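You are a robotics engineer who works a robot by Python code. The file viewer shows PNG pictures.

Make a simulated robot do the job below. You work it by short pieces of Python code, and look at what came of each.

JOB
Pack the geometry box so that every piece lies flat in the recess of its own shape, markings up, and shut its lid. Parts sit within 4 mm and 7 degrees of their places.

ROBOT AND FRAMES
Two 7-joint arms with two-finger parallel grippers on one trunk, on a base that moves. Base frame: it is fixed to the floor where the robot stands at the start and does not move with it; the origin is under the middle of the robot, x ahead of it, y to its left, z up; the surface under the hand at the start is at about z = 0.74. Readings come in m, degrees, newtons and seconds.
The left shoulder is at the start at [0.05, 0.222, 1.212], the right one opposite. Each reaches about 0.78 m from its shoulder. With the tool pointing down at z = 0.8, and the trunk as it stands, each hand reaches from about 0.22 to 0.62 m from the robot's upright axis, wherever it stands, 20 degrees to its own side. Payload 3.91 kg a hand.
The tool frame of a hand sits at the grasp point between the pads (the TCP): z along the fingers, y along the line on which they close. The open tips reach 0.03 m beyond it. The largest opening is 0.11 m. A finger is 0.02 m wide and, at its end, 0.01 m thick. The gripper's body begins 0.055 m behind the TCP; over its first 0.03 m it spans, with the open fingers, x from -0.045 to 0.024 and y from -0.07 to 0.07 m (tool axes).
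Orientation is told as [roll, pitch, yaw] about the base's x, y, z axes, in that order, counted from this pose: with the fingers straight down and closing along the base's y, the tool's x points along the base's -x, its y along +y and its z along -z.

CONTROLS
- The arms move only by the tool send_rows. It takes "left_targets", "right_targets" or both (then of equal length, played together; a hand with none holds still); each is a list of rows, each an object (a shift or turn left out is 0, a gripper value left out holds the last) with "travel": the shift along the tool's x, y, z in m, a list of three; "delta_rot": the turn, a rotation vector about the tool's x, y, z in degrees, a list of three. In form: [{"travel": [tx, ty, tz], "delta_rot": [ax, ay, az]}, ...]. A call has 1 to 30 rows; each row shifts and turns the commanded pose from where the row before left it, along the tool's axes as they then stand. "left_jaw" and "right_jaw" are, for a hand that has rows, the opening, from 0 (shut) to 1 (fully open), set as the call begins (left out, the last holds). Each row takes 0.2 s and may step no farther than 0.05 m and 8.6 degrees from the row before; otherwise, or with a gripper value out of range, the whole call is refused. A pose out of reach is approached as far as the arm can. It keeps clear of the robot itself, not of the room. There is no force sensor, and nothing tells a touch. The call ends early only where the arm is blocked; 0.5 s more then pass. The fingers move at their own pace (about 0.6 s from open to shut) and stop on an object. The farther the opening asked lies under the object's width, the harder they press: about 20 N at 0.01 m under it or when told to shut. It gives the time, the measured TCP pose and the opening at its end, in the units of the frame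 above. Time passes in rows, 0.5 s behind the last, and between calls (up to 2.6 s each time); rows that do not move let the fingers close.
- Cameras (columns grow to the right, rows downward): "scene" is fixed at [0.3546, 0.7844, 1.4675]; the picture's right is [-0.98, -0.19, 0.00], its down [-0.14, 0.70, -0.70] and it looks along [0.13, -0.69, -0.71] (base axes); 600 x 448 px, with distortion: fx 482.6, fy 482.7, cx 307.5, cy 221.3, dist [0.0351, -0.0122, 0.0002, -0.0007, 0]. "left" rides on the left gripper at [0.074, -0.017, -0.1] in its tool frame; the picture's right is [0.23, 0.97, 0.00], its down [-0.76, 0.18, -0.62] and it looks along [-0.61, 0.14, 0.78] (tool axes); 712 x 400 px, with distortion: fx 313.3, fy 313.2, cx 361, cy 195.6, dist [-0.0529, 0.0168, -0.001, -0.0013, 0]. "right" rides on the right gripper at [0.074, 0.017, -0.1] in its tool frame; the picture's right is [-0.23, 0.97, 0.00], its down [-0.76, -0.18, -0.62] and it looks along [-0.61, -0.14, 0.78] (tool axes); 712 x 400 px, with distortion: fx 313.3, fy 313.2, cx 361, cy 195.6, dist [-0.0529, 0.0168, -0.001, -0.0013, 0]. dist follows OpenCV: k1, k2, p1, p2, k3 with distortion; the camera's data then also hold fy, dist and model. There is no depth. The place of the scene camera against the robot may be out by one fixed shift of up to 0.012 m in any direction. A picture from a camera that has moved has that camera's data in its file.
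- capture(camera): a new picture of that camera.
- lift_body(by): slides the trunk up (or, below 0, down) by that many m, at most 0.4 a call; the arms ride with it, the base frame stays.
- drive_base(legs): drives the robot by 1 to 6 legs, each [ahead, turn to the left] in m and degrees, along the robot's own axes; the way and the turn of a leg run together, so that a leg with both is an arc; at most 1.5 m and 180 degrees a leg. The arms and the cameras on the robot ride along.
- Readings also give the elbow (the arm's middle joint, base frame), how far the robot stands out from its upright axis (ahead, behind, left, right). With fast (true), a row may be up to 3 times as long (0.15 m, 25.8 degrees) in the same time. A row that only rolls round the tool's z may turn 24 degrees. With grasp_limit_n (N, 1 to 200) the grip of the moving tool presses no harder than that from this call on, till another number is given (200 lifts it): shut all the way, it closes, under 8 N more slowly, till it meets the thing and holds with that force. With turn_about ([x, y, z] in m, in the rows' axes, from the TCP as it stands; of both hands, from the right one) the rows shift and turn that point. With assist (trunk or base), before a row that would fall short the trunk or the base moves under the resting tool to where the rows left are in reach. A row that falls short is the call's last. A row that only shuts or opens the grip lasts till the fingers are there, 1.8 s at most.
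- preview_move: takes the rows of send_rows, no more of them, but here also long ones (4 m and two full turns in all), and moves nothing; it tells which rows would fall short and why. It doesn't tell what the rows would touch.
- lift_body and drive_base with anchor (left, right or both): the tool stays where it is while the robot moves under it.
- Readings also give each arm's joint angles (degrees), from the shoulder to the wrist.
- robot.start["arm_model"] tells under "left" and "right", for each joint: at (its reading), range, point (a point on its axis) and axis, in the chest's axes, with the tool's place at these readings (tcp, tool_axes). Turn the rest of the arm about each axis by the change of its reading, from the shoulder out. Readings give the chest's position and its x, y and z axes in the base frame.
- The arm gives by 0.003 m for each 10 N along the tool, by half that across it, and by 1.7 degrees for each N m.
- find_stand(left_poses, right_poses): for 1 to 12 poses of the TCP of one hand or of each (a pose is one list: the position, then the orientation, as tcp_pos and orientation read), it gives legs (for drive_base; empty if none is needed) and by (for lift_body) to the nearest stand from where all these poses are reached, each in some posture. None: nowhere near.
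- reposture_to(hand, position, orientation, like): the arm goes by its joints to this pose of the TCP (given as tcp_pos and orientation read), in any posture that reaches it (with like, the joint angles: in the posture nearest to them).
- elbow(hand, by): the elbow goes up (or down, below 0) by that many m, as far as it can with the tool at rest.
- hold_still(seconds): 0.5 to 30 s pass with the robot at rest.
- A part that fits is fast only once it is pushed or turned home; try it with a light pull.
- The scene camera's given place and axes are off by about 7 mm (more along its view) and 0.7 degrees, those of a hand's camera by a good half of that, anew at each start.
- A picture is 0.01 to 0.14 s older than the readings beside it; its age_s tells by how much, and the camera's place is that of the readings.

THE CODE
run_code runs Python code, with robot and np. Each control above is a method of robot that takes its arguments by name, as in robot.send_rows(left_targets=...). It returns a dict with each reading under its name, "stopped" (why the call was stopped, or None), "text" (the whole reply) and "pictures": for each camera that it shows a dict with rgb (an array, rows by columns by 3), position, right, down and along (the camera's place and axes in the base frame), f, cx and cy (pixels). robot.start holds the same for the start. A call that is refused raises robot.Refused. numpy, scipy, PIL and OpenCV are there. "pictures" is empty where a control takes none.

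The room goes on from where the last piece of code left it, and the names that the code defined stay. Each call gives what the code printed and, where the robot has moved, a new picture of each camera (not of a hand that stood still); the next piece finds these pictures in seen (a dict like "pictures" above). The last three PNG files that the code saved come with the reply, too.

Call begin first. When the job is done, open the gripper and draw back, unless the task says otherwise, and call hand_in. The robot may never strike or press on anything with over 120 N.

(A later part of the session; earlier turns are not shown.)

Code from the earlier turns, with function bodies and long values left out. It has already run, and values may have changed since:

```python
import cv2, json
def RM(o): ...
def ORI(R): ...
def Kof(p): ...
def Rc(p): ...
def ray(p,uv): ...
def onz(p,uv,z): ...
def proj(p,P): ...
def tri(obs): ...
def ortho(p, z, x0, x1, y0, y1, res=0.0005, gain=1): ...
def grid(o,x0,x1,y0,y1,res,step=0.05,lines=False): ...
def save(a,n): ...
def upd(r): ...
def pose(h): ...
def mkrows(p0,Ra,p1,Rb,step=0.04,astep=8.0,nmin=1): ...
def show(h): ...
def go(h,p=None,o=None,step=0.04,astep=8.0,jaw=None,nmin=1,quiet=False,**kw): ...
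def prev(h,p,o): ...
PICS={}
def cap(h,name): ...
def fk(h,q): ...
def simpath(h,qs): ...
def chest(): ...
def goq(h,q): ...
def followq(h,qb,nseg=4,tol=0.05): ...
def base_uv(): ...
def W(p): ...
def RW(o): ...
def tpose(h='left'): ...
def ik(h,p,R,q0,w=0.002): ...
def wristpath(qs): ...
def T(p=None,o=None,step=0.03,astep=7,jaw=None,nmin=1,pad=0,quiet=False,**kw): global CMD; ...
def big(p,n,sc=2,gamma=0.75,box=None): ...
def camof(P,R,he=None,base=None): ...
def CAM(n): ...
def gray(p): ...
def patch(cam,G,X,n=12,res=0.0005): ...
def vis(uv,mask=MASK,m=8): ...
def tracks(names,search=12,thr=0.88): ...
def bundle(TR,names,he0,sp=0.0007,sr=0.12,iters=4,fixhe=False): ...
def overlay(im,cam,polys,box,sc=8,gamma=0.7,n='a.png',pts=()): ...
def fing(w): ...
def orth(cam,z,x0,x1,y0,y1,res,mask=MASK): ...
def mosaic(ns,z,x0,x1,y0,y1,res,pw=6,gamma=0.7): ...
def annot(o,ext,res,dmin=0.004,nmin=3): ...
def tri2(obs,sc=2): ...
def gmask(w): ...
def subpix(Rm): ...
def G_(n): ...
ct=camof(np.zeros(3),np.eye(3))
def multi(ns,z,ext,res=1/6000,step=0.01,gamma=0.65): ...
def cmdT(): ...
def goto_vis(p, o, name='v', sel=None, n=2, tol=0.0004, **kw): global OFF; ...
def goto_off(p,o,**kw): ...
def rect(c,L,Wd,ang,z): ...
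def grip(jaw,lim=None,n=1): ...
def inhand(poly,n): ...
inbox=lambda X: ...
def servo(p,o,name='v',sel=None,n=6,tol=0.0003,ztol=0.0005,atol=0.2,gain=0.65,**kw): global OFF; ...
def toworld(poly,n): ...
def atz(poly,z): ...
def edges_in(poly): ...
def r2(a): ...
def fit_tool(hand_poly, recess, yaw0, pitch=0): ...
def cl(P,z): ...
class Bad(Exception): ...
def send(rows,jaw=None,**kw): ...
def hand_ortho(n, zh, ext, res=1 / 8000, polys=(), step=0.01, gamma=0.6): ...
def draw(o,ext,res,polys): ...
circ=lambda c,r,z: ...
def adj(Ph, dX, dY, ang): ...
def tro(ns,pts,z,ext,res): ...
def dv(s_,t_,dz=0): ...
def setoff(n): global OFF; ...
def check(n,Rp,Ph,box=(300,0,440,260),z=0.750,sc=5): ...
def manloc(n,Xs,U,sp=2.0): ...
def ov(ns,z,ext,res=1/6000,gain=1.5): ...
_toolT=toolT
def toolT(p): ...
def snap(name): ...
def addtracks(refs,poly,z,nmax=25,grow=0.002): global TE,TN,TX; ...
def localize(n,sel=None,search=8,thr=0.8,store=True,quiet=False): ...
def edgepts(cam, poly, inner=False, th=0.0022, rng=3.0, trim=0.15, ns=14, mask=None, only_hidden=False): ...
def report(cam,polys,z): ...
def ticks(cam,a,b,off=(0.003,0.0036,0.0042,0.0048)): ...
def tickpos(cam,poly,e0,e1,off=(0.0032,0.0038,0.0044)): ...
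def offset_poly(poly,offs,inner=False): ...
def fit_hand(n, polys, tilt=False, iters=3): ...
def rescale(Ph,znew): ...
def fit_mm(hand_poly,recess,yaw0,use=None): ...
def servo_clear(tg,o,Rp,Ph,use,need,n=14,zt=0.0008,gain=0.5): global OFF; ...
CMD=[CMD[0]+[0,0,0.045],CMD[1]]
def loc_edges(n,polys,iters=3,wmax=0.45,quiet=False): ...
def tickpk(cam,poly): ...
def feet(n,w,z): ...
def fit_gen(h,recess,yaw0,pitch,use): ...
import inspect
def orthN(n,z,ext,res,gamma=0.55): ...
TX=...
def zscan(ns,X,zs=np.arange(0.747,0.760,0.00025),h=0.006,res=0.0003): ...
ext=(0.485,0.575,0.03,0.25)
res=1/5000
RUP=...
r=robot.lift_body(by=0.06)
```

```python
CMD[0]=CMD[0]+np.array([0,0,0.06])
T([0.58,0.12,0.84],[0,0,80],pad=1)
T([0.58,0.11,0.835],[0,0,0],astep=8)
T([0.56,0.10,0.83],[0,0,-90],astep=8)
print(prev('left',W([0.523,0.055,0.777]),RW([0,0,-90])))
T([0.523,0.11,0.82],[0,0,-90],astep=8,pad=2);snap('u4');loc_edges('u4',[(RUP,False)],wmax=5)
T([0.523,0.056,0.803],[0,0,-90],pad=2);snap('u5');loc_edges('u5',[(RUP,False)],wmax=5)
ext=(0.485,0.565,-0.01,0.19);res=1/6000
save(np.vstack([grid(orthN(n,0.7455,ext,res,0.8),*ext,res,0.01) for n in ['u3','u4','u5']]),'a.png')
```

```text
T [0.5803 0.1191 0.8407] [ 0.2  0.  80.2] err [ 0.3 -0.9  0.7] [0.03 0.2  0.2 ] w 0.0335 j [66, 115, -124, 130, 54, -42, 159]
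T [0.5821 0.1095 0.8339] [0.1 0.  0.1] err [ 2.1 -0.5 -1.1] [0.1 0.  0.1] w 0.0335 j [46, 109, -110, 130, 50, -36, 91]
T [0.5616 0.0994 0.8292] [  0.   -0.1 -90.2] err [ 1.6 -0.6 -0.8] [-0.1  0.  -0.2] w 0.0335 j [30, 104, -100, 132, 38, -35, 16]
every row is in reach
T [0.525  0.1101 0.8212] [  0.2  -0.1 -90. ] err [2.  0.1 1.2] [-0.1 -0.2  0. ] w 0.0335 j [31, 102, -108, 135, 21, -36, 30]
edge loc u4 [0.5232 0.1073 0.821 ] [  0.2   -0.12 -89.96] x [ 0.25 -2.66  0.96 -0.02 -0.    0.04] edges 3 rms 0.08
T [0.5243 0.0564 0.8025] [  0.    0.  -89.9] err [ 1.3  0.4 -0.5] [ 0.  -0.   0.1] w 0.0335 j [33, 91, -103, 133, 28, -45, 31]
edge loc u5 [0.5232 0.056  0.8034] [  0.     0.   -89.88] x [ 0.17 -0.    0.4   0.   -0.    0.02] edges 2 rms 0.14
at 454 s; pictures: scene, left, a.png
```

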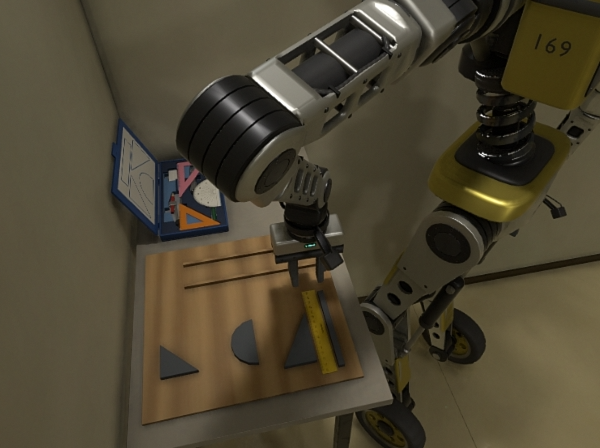

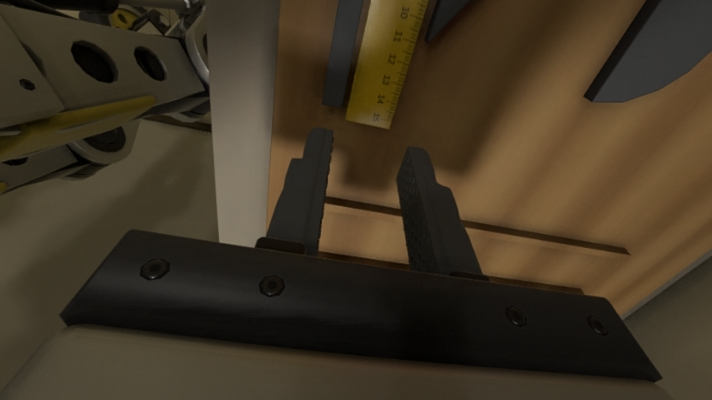

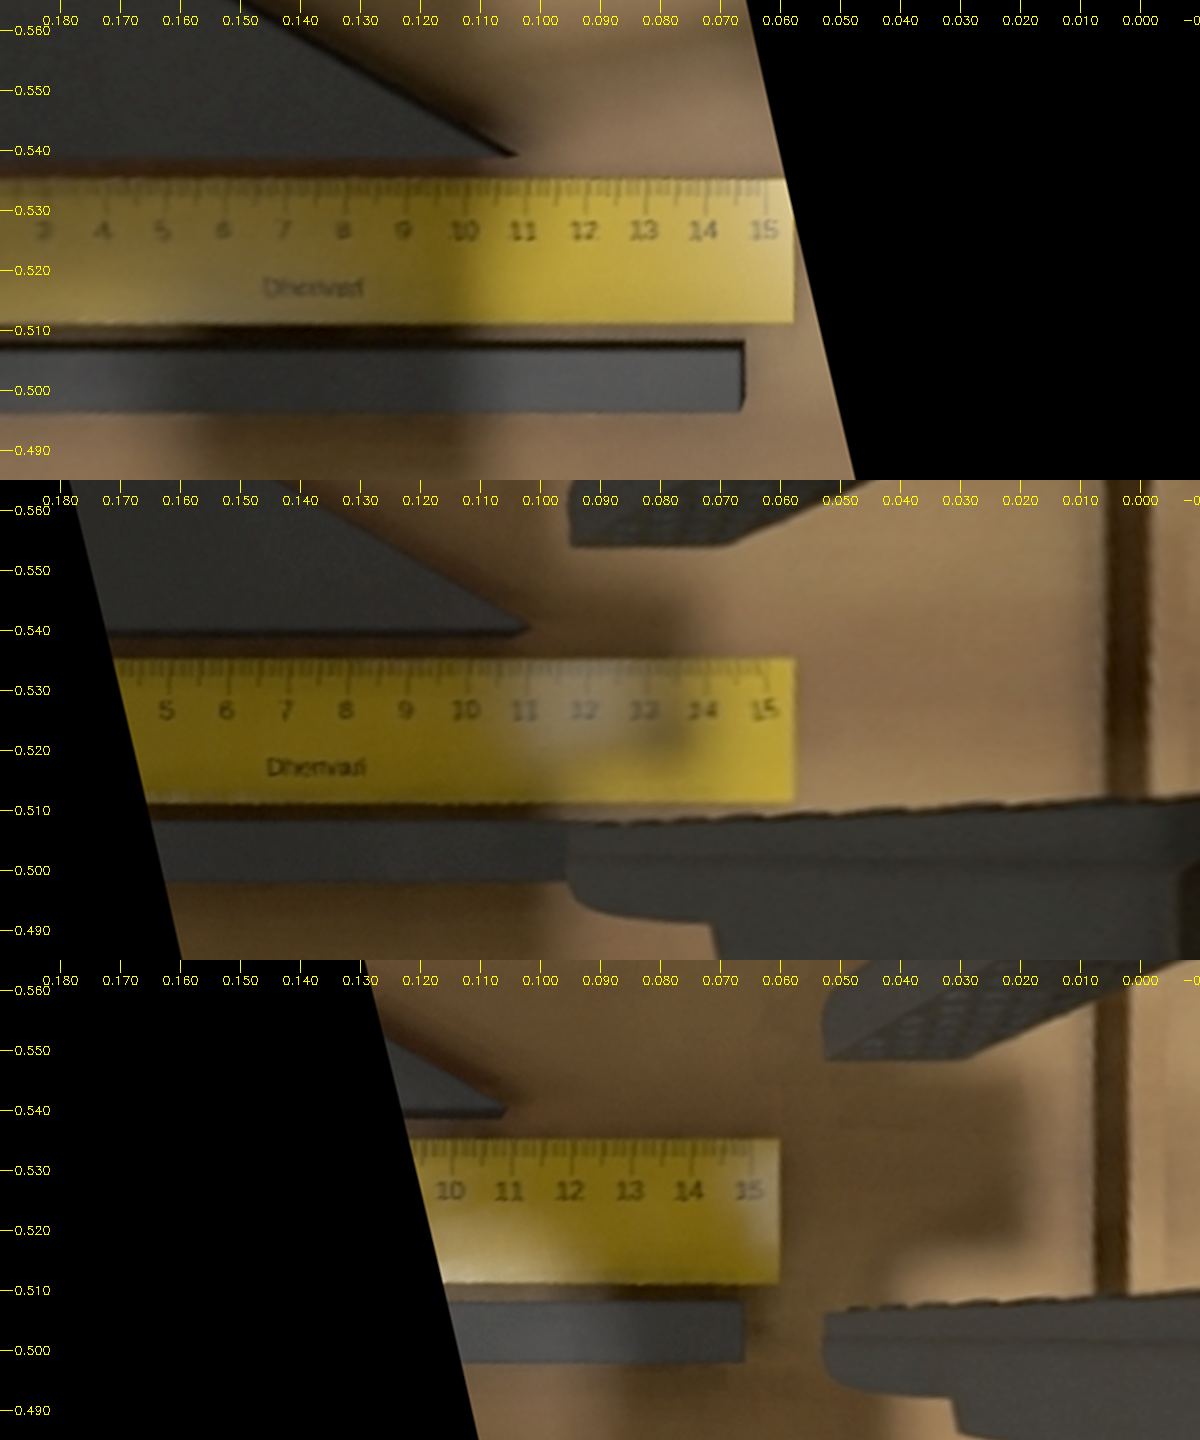

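```python
PICS['u5']['off']=np.array([0.0002,-0.0024,0.0006]);loc_edges('u5',[(RUP,False)],wmax=5);setoff('u5')
nT=len(TX);addtracks(['u5'],np.array([[0.520,0.060,0.7455],[0.534,0.060,0.7455],[0.534,0.112,0.7455],[0.520,0.112,0.7455],[0.520,0.060,0.7455]]),0.7455,nmax=25)
onru=lambda X: abs(X[2]-0.7455)<1e-6 and 0.05<X[1]<0.125 and 0.51<X[0]<0.54
def locru(n):
    snap(n);L=localize(n,sel=onru,quiet=True);a=None if L is None else L[0].copy()
    L=loc_edges(n,[(RUP,False)],wmax=5,quiet=True);print('  cmd',cmdT()[0],'enc',tpose()[0],'feat',a,'edge',L[0],np.round(ORI(L[1]),2));return L
goto_off([0.5232,0.0548,0.790],[0,0,-90],step=0.006,pad=2);L=locru('u6');setoff('u6')
goto_off([0.5232,0.0550,0.7805],[0,0,-90],step=0.004,pad=2);L=locru('u6');setoff('u6')
save(cv2.resize((255*(PICS['u6']['rgb'][:260,230:500]/255.)**0.7).astype(np.uint8),None,fx=5,fy=5,interpolation=cv2.INTER_CUBIC),'a.png')
```

```text
edge loc u5 [0.5231 0.0537 0.8036] [  0.     0.   -89.88] x [-0.05  0.09  0.03  0.   -0.    0.02] edges 3 rms 0.11
added 18
T [0.5256 0.0577 0.7892] [  0.   -0.1 -89.9] err [ 2.5  0.6 -0.2] [-0.1  -0.    0.22] w 0.0335 j [32, 89, -104, 131, 26, -44, 33]
  cmd [0.5231 0.0571 0.7894] enc [0.5256 0.0577 0.7892] feat [0.5232 0.0556 0.7898] edge [0.5231 0.0556 0.7898] [  0.    -0.1  -89.88]
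T [0.5244 0.0566 0.7808] [  0.   -0.1 -89.9] err [1.3 0.  0.7] [-0.2  -0.    0.33] w 0.0335 j [32, 88, -104, 129, 25, -44, 34]
  cmd [0.5231 0.0565 0.7801] enc [0.5244 0.0566 0.7808] feat [0.5231 0.0549 0.7814] edge [0.5231 0.0549 0.7814] [  0.    -0.09 -89.9 ]
at 456 s; pictures: scene, left, a.png
```

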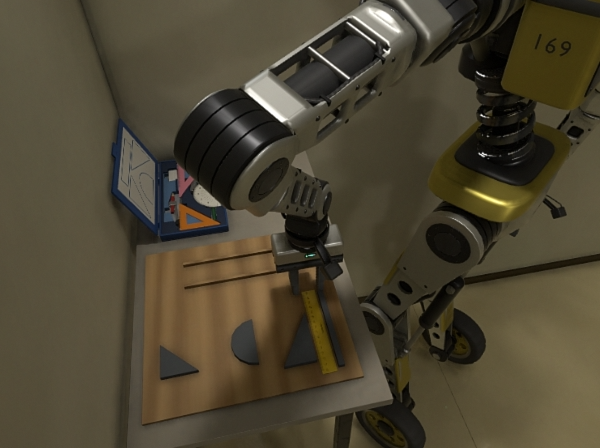

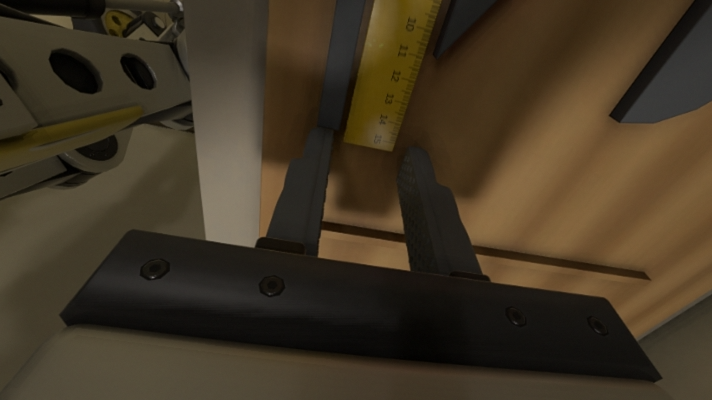

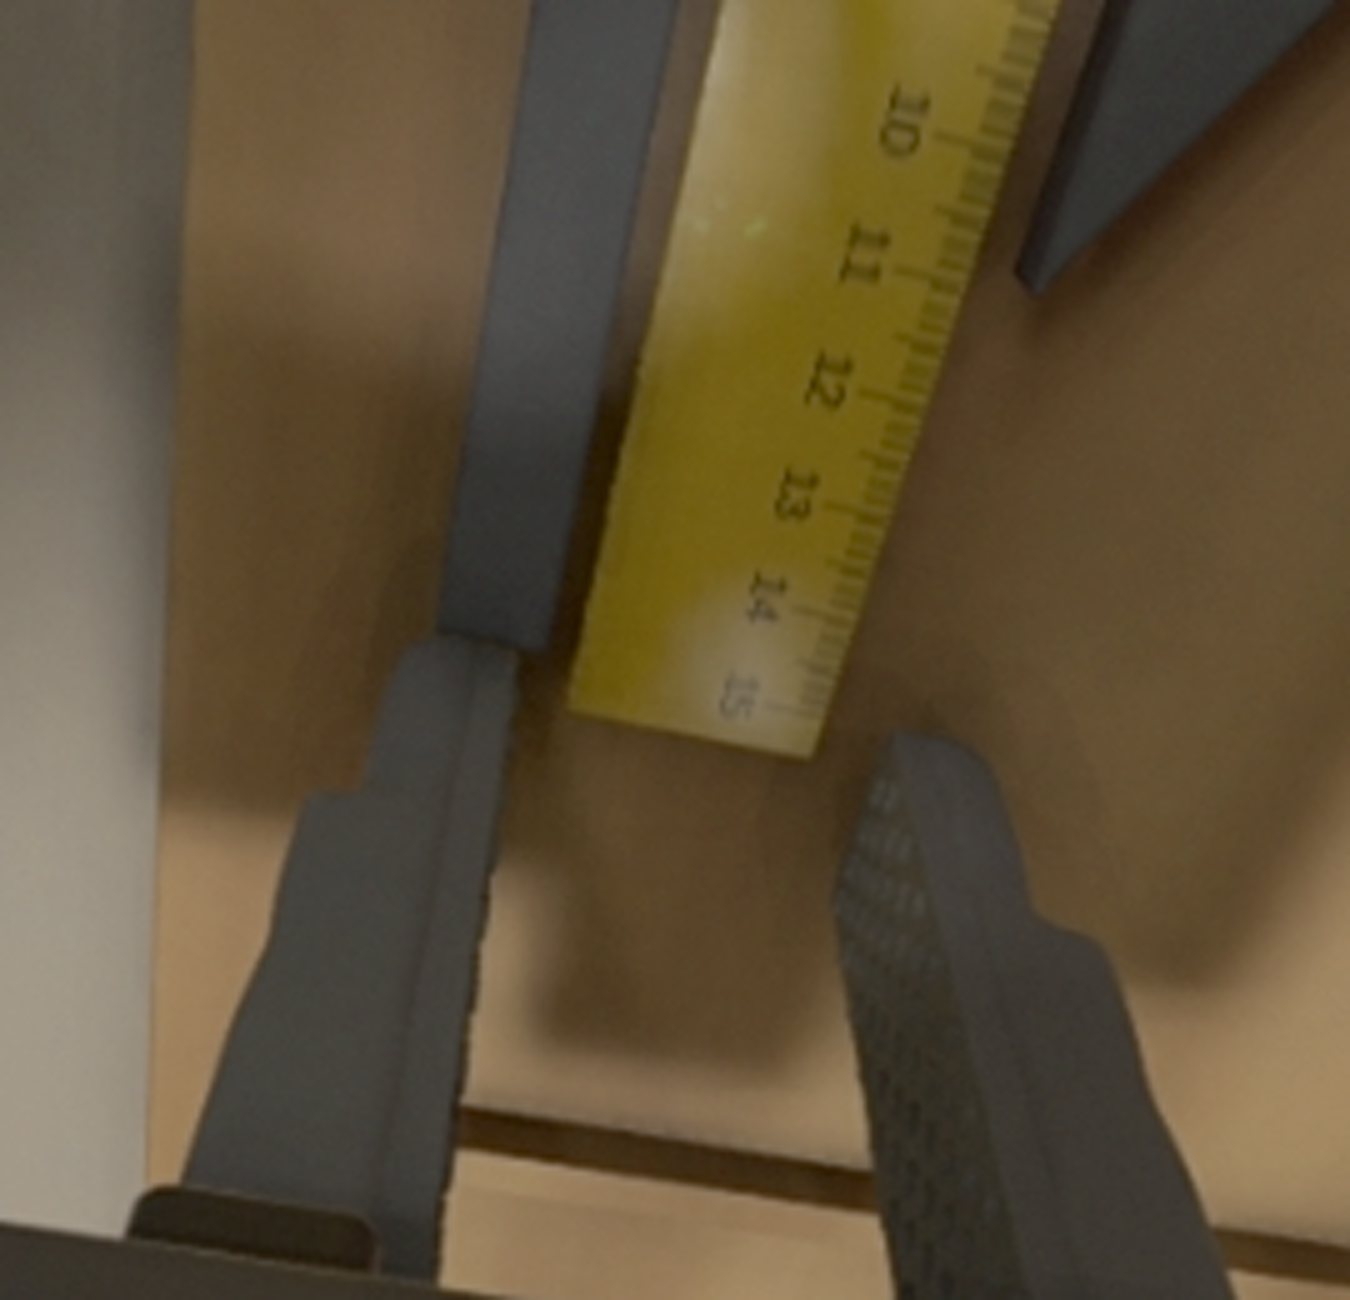

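```python
for i in range(6):
    c=cmdT();T(c[0]+np.array([0,0,-0.0008]),c[1],pad=2,quiet=True);L=locru('u6')
    if L[0][2]<0.7773:break
save(cv2.resize((255*(PICS['u6']['rgb'][:260,230:500]/255.)**0.7).astype(np.uint8),None,fx=5,fy=5,interpolation=cv2.INTER_CUBIC),'a.png')
```

```text
cmd [0.5231 0.0565 0.7793] enc [0.5254 0.0564 0.7787] feat [0.5234 0.0538 0.7803] edge [0.5234 0.0539 0.7801] [  0.    -0.11 -89.89]
  cmd [0.5231 0.0565 0.7785] enc [0.5255 0.0565 0.7789] feat [0.5235 0.0541 0.7804] edge [0.5236 0.0541 0.7802] [  0.    -0.1  -89.89]
  cmd [0.5231 0.0565 0.7777] enc [0.526  0.0576 0.7781] feat [0.5238 0.0548 0.779 ] edge [0.5239 0.0548 0.7788] [  0.    -0.1  -89.89]
  cmd [0.5231 0.0565 0.7769] enc [0.5268 0.0567 0.7763] feat [0.5239 0.0547 0.7779] edge [0.5239 0.0548 0.7778] [  0.    -0.1  -89.88]
  cmd [0.5231 0.0565 0.7761] enc [0.5266 0.0566 0.7763] feat [0.5238 0.0546 0.7778] edge [0.5238 0.0547 0.7776] [  0.01  -0.1  -89.9 ]
  cmd [0.5231 0.0565 0.7753] enc [0.5257 0.0569 0.776 ] feat [0.5239 0.0546 0.7772] edge [0.524  0.0546 0.7769] [  0.    -0.1  -89.88]
at 461 s; pictures: scene, left, a.png
```

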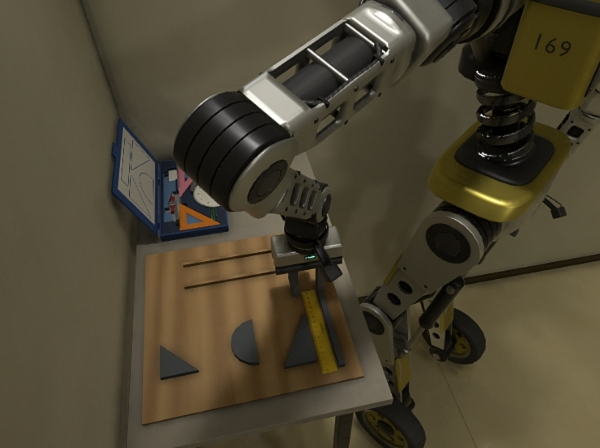

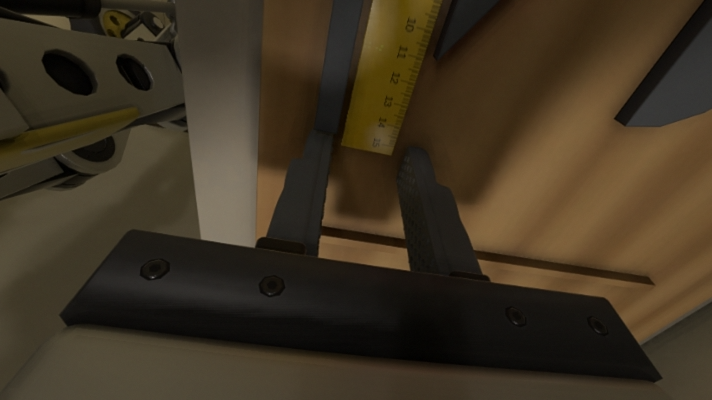

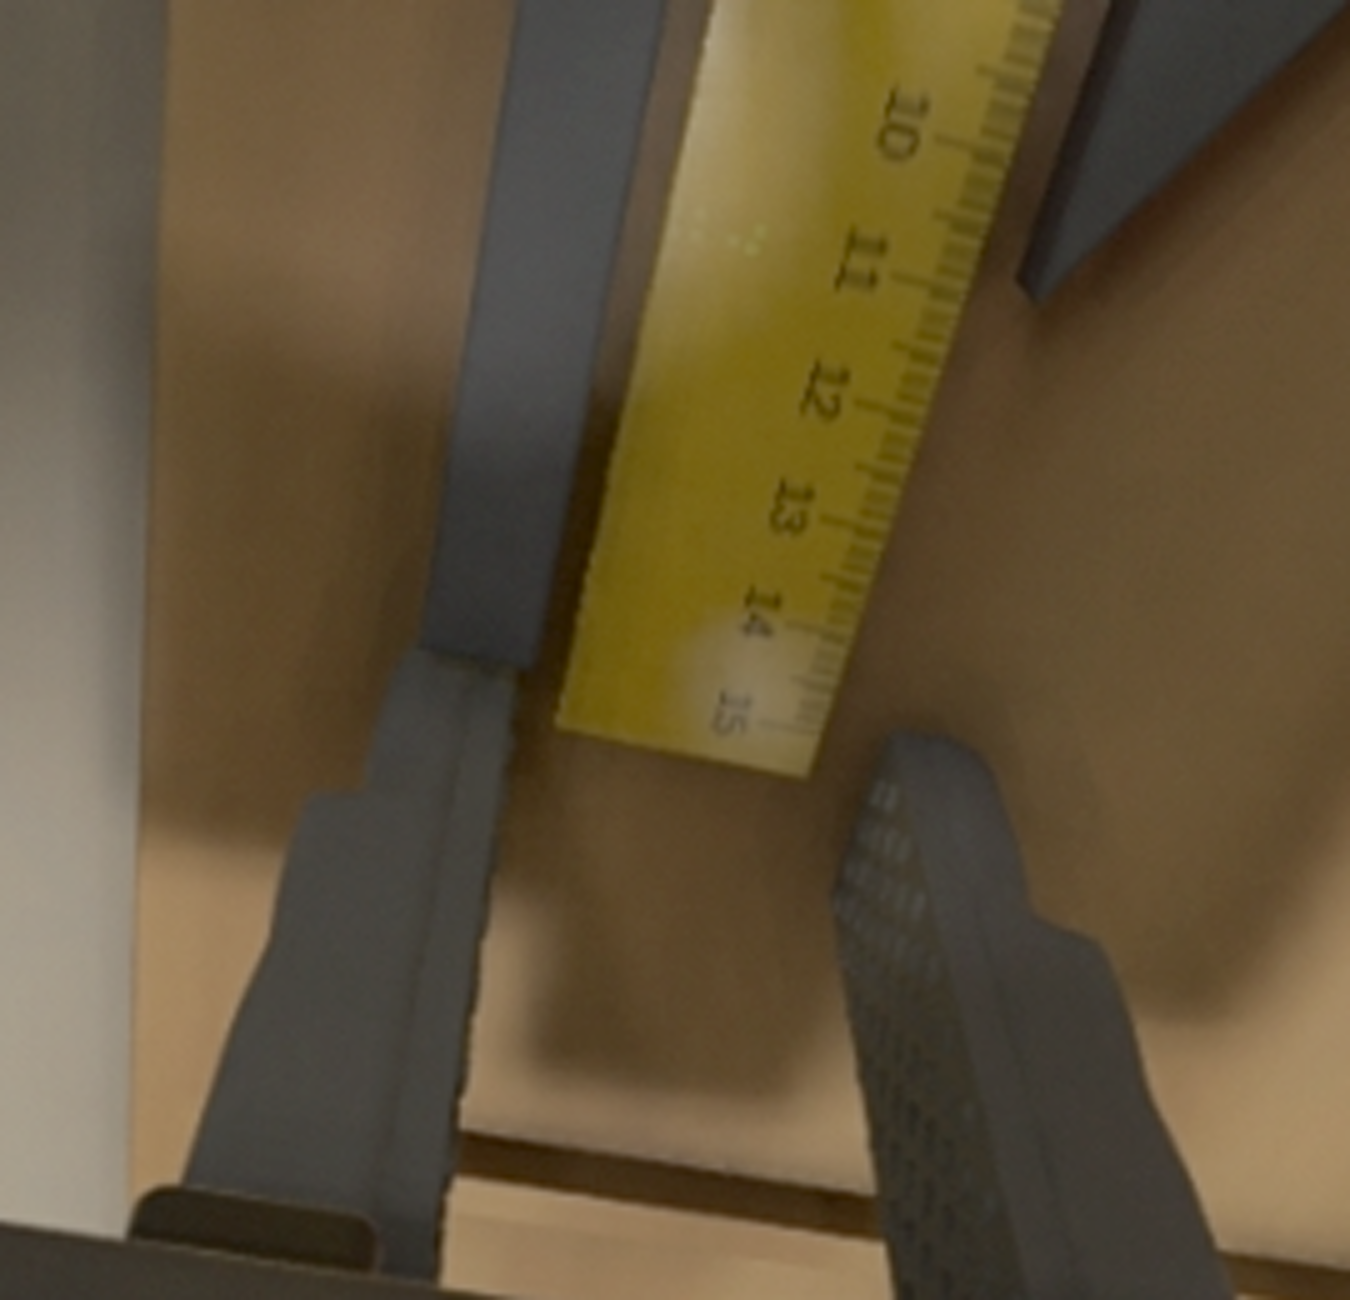

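```python
c=cmdT();T(c[0]+np.array([-0.0004,0,-0.0005]),c[1],pad=2,quiet=True);L=locru('u6')
grip(0.0,14,6)
L=locru('u7')
save(cv2.resize((255*(PICS['u7']['rgb'][:260,230:500]/255.)**0.7).astype(np.uint8),None,fx=5,fy=5,interpolation=cv2.INTER_CUBIC),'a.png')
```

```text
cmd [0.5227 0.0565 0.7748] enc [0.5255 0.057  0.776 ] feat [0.5237 0.0546 0.7771] edge [0.5237 0.0546 0.7769] [  0.11  -0.1  -89.89]
grip w 0.0232 t 463.0
  cmd [0.5227 0.0565 0.7748] enc [0.5235 0.057  0.7761] feat [0.5229 0.0546 0.7766] edge [0.5231 0.0543 0.7762] [ -0.1   -0.02 -89.73]
at 463 s; pictures: scene, left, a.png
```

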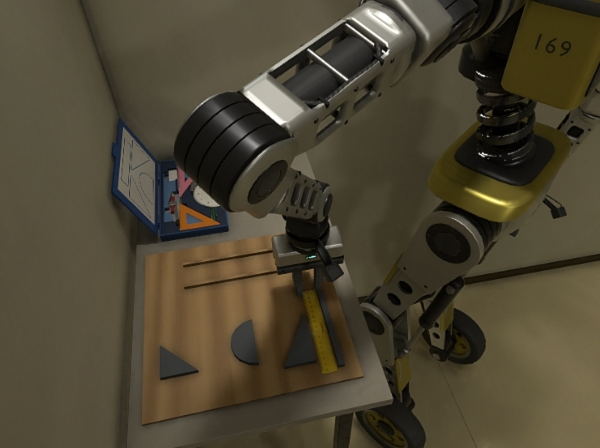

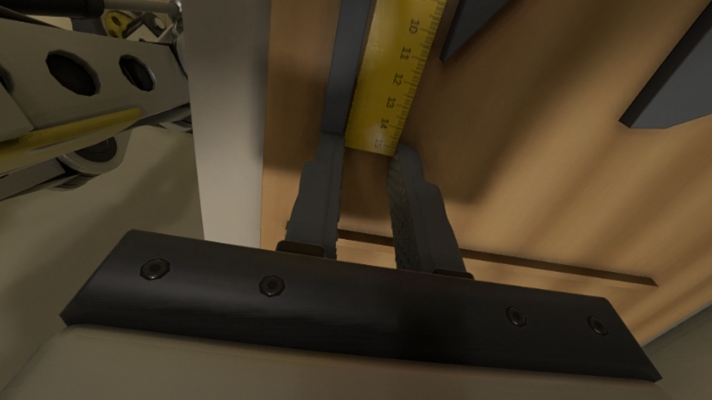

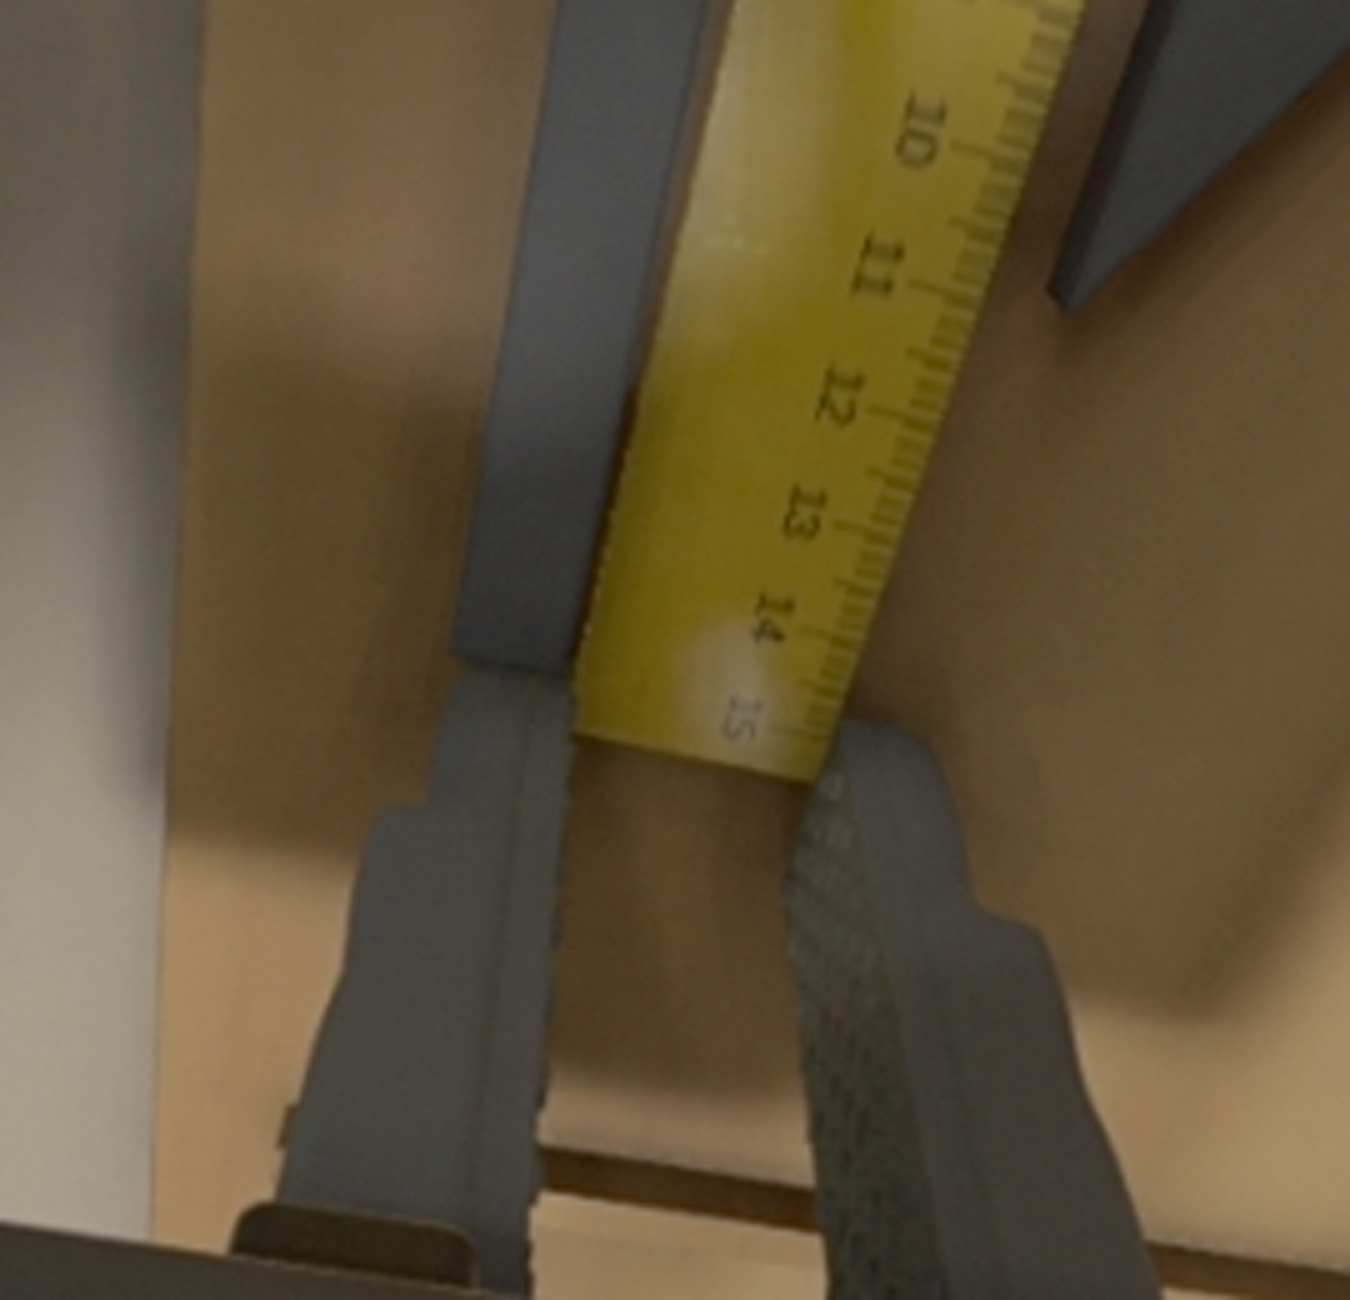

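```python
RUh=inhand(RUP,'u7');print(RUh)
c=cmdT();T(c[0]+np.array([0.0006,-0.002,0.005]),c[1],step=0.002,pad=1)
c=cmdT();T(c[0]+np.array([0.0,-0.004,0.017]),c[1],step=0.004,pad=2)
snap('u8')
a=[overlay(PICS[n]['rgb'],ct if False else dict(ct,rgb=PICS[n]['rgb']),[RUh],(300,0,480,200),sc=5,gamma=0.7,n=None) for n in ['u7','u8']]
save(np.hstack(a),'a.png')
```

```text
[[ 0.0035 -0.0118  0.0308]
 [ 0.0034  0.0122  0.0307]
 [ 0.1634  0.013   0.0307]
 [ 0.1635 -0.011   0.0307]
 [ 0.0035 -0.0118  0.0308]]
T [0.5253 0.0549 0.7799] [  0.   -0.1 -89.9] err [2.  0.3 0.1] [-0.2  -0.    0.33] w 0.0232 j [32, 87, -104, 129, 25, -44, 34]
T [0.5256 0.0509 0.7974] [  0.   -0.1 -89.9] err [2.3 0.3 0.6] [-0.2  -0.    0.33] w 0.0232 j [33, 90, -103, 132, 28, -46, 31]
at 465 s; pictures: scene, left, a.png
```

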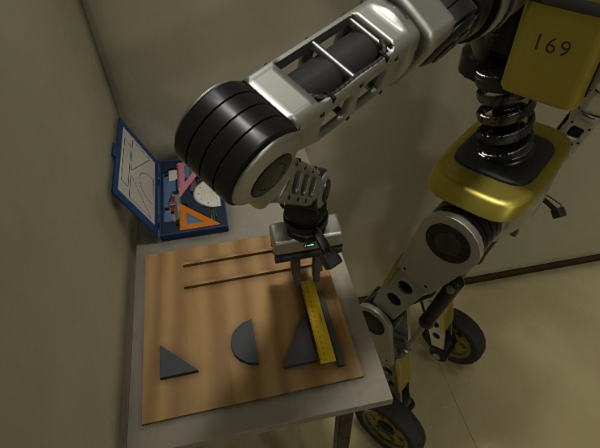

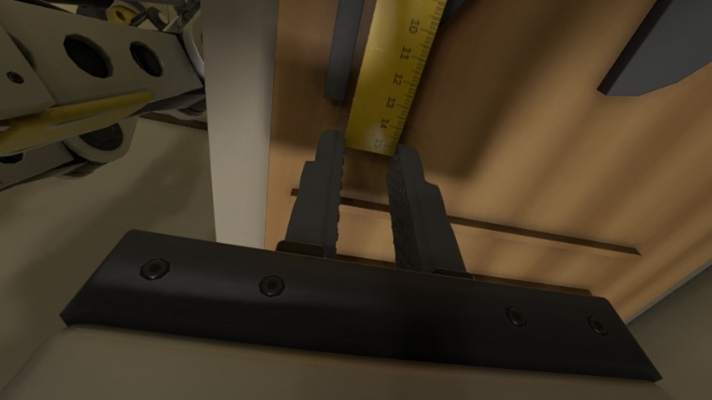

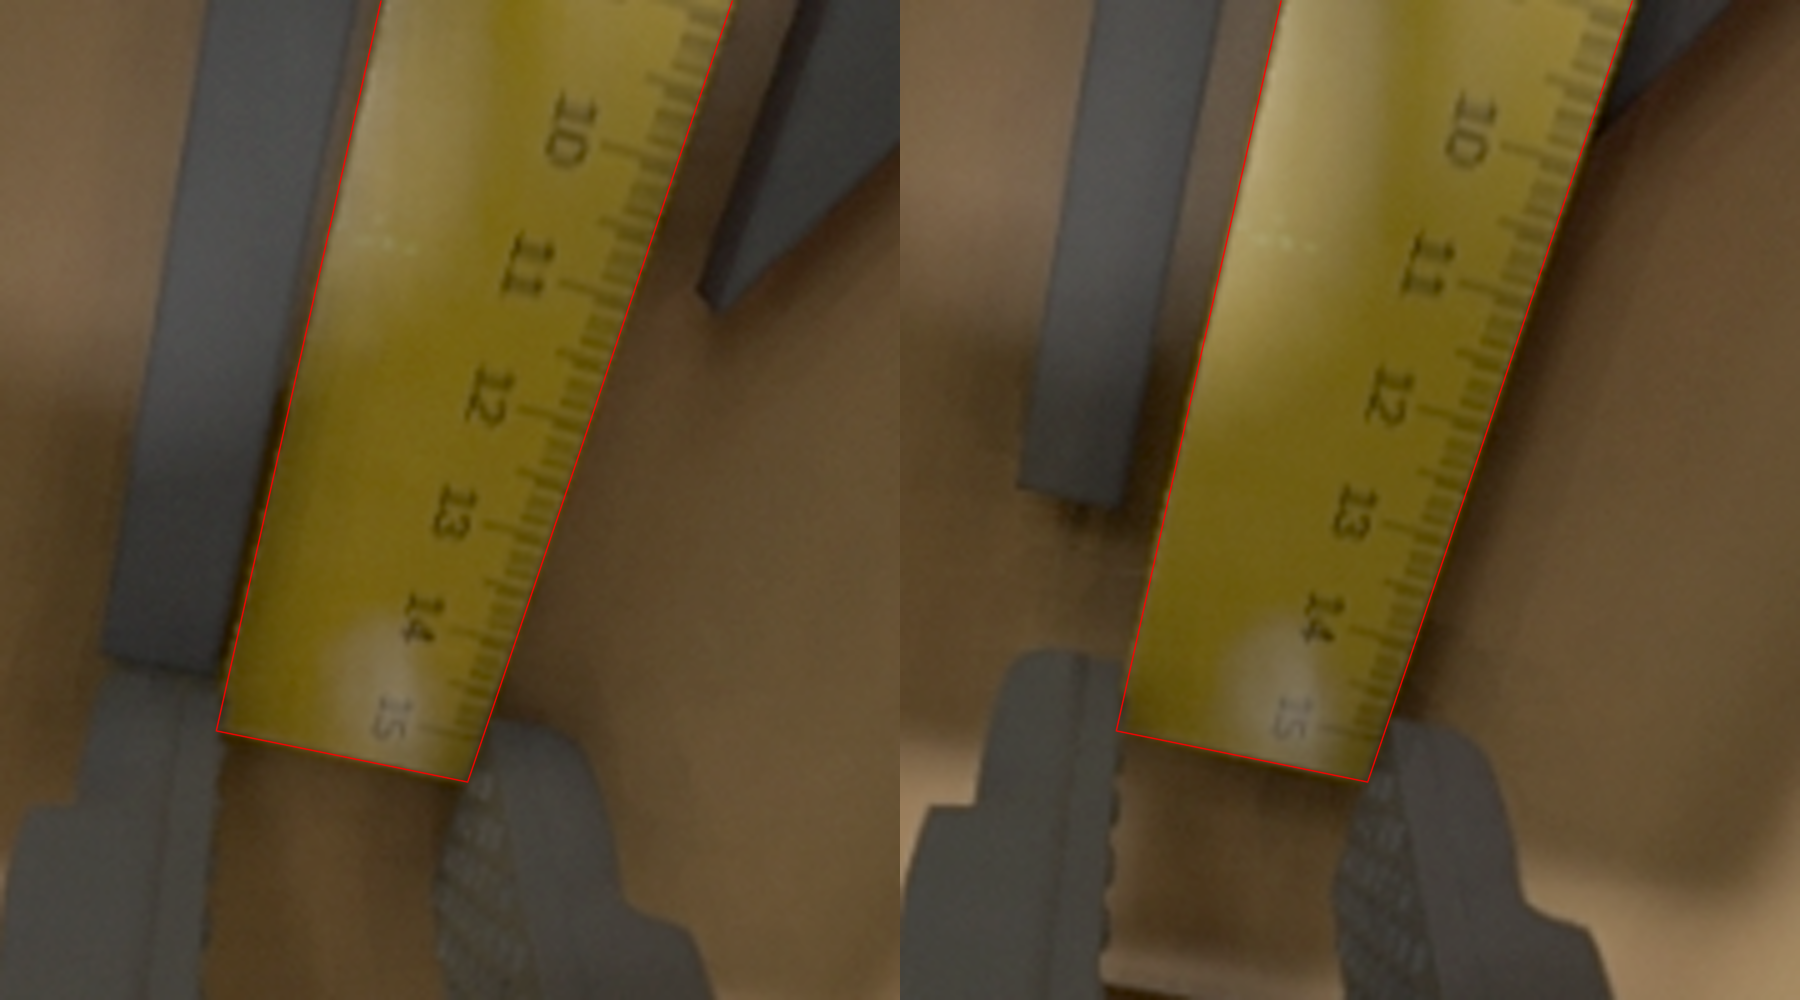

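```python
goto_off([0.56,0.0,0.803],[0,0,-90],step=0.015,quiet=True)
goto_off([0.60,-0.105,0.803],[0,0,-90],step=0.015,pad=1)
goto_off([0.60,-0.105,0.792],[0,0,-90],step=0.005,pad=2)
snap('u9');L=localize('u9')
save(overlay(PICS['u9']['rgb'],dict(ct,rgb=PICS['u9']['rgb']),[RUh],(150,0,650,260),sc=3,gamma=0.7,n=None),'a.png')
```

```text
T [ 0.6022 -0.104   0.8028] [  0.    0.1 -90.5] err [ 2.2 -0.6  1.1] [-0.09 -0.   -0.16] w 0.0232 j [51, 70, -93, 114, 58, -61, 15]
T [ 0.6029 -0.1035  0.7909] [  0.    0.1 -90.5] err [ 2.9 -0.1  0.2] [-0.09 -0.   -0.16] w 0.0232 j [50, 68, -93, 113, 57, -59, 15]
few features 2
at 470 s; pictures: scene, left, a.png
```

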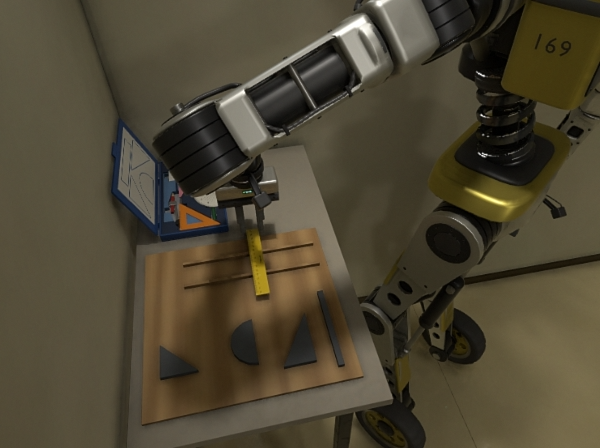

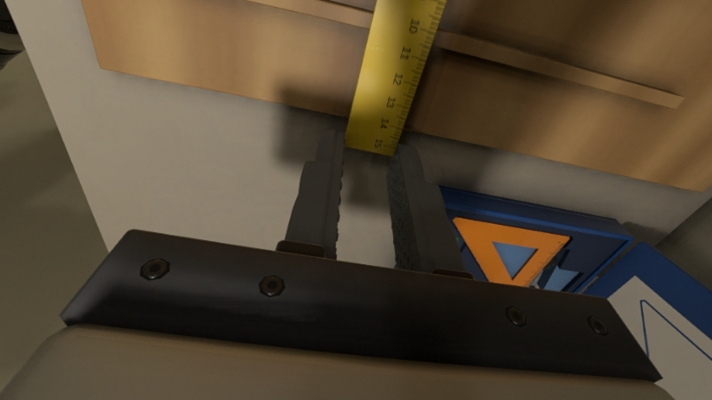

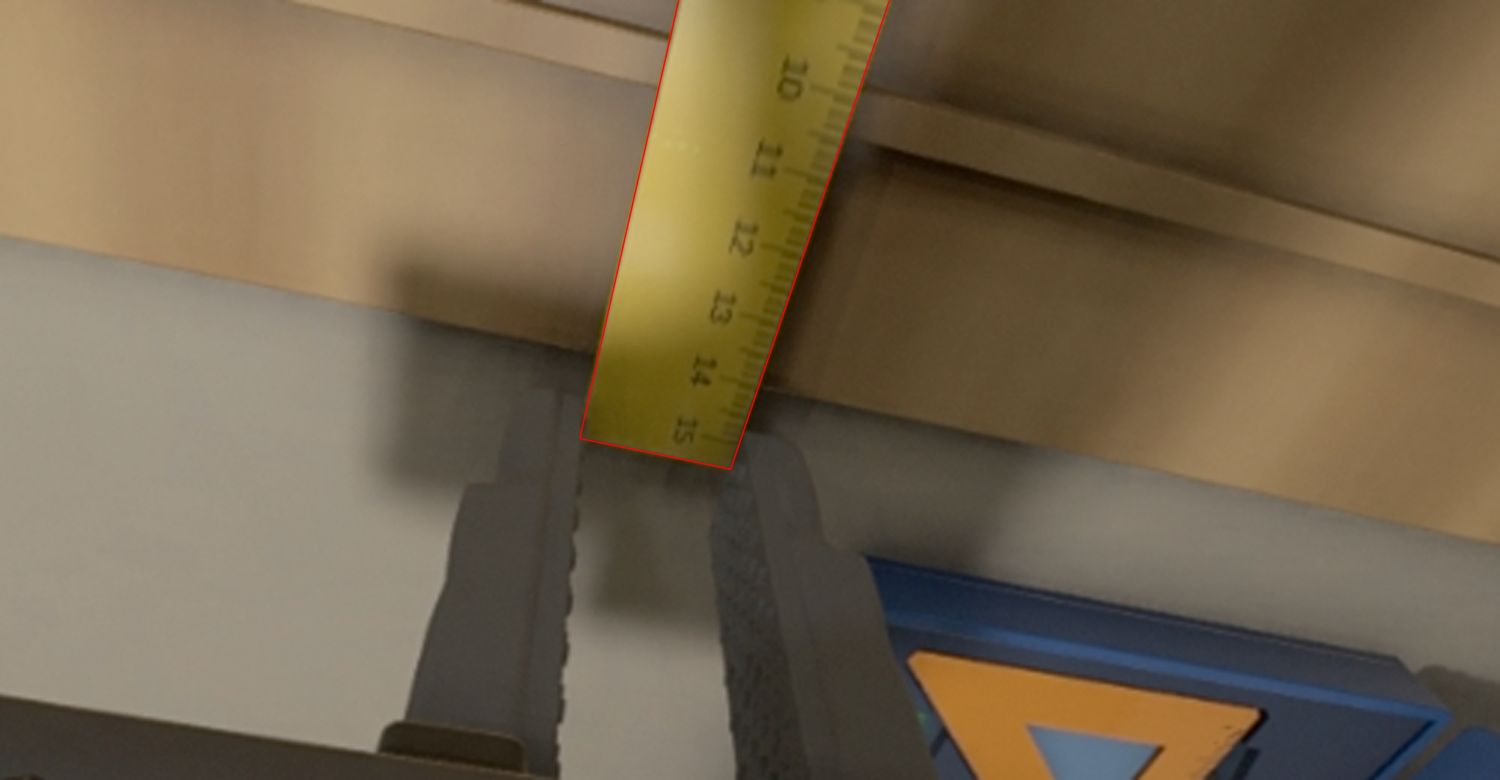

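```python
goto_off([0.60,-0.105,0.7853],[0,0,-90],step=0.003,pad=2)
snap('u9')
grip(0.034/0.11,30,3)
snap('u10')
goto_off([0.60,-0.105,0.80],[0,0,-90],step=0.008,quiet=True)
goto_off([0.60,-0.06,0.82],[0,0,-90],pad=2);snap('w0')
goto_off([0.60,0.02,0.83],[0,0,-90],pad=2);snap('w1')
goto_off([0.60,-0.0215,0.805],[0,0,-90],pad=2);snap('w2')
ext=(0.565,0.635,-0.12,0.08);res=1/6000
save(np.vstack([grid(orthN(n,0.7535,ext,res,0.8),*ext,res,0.01) for n in ['u10','w0','w1','w2']]),'a.png')
```

```text
T [ 0.6032 -0.1023  0.7845] [  0.    0.  -90.5] err [3.2 1.  0.5] [-0.19 -0.   -0.16] w 0.0232 j [49, 68, -93, 112, 57, -58, 15]
grip w 0.034 t 472.0
T [ 0.6023 -0.0589  0.8183] [ -0.1   0.4 -90.3] err [ 2.3 -0.5 -0.4] [0.21 0.09 0.04] w 0.034 j [49, 79, -93, 121, 57, -59, 13]
T [0.6007 0.0212 0.8269] [ -0.2   0.4 -90.3] err [ 0.7 -0.4 -1.8] [0.21 0.19 0.04] w 0.034 j [44, 93, -96, 126, 55, -49, 8]
T [ 0.6003 -0.0219  0.8027] [ -0.1   0.5 -90.3] err [ 0.3 -2.1 -1. ] [0.31 0.09 0.04] w 0.034 j [44, 83, -94, 121, 54, -52, 12]
at 476 s; pictures: scene, left, a.png
```

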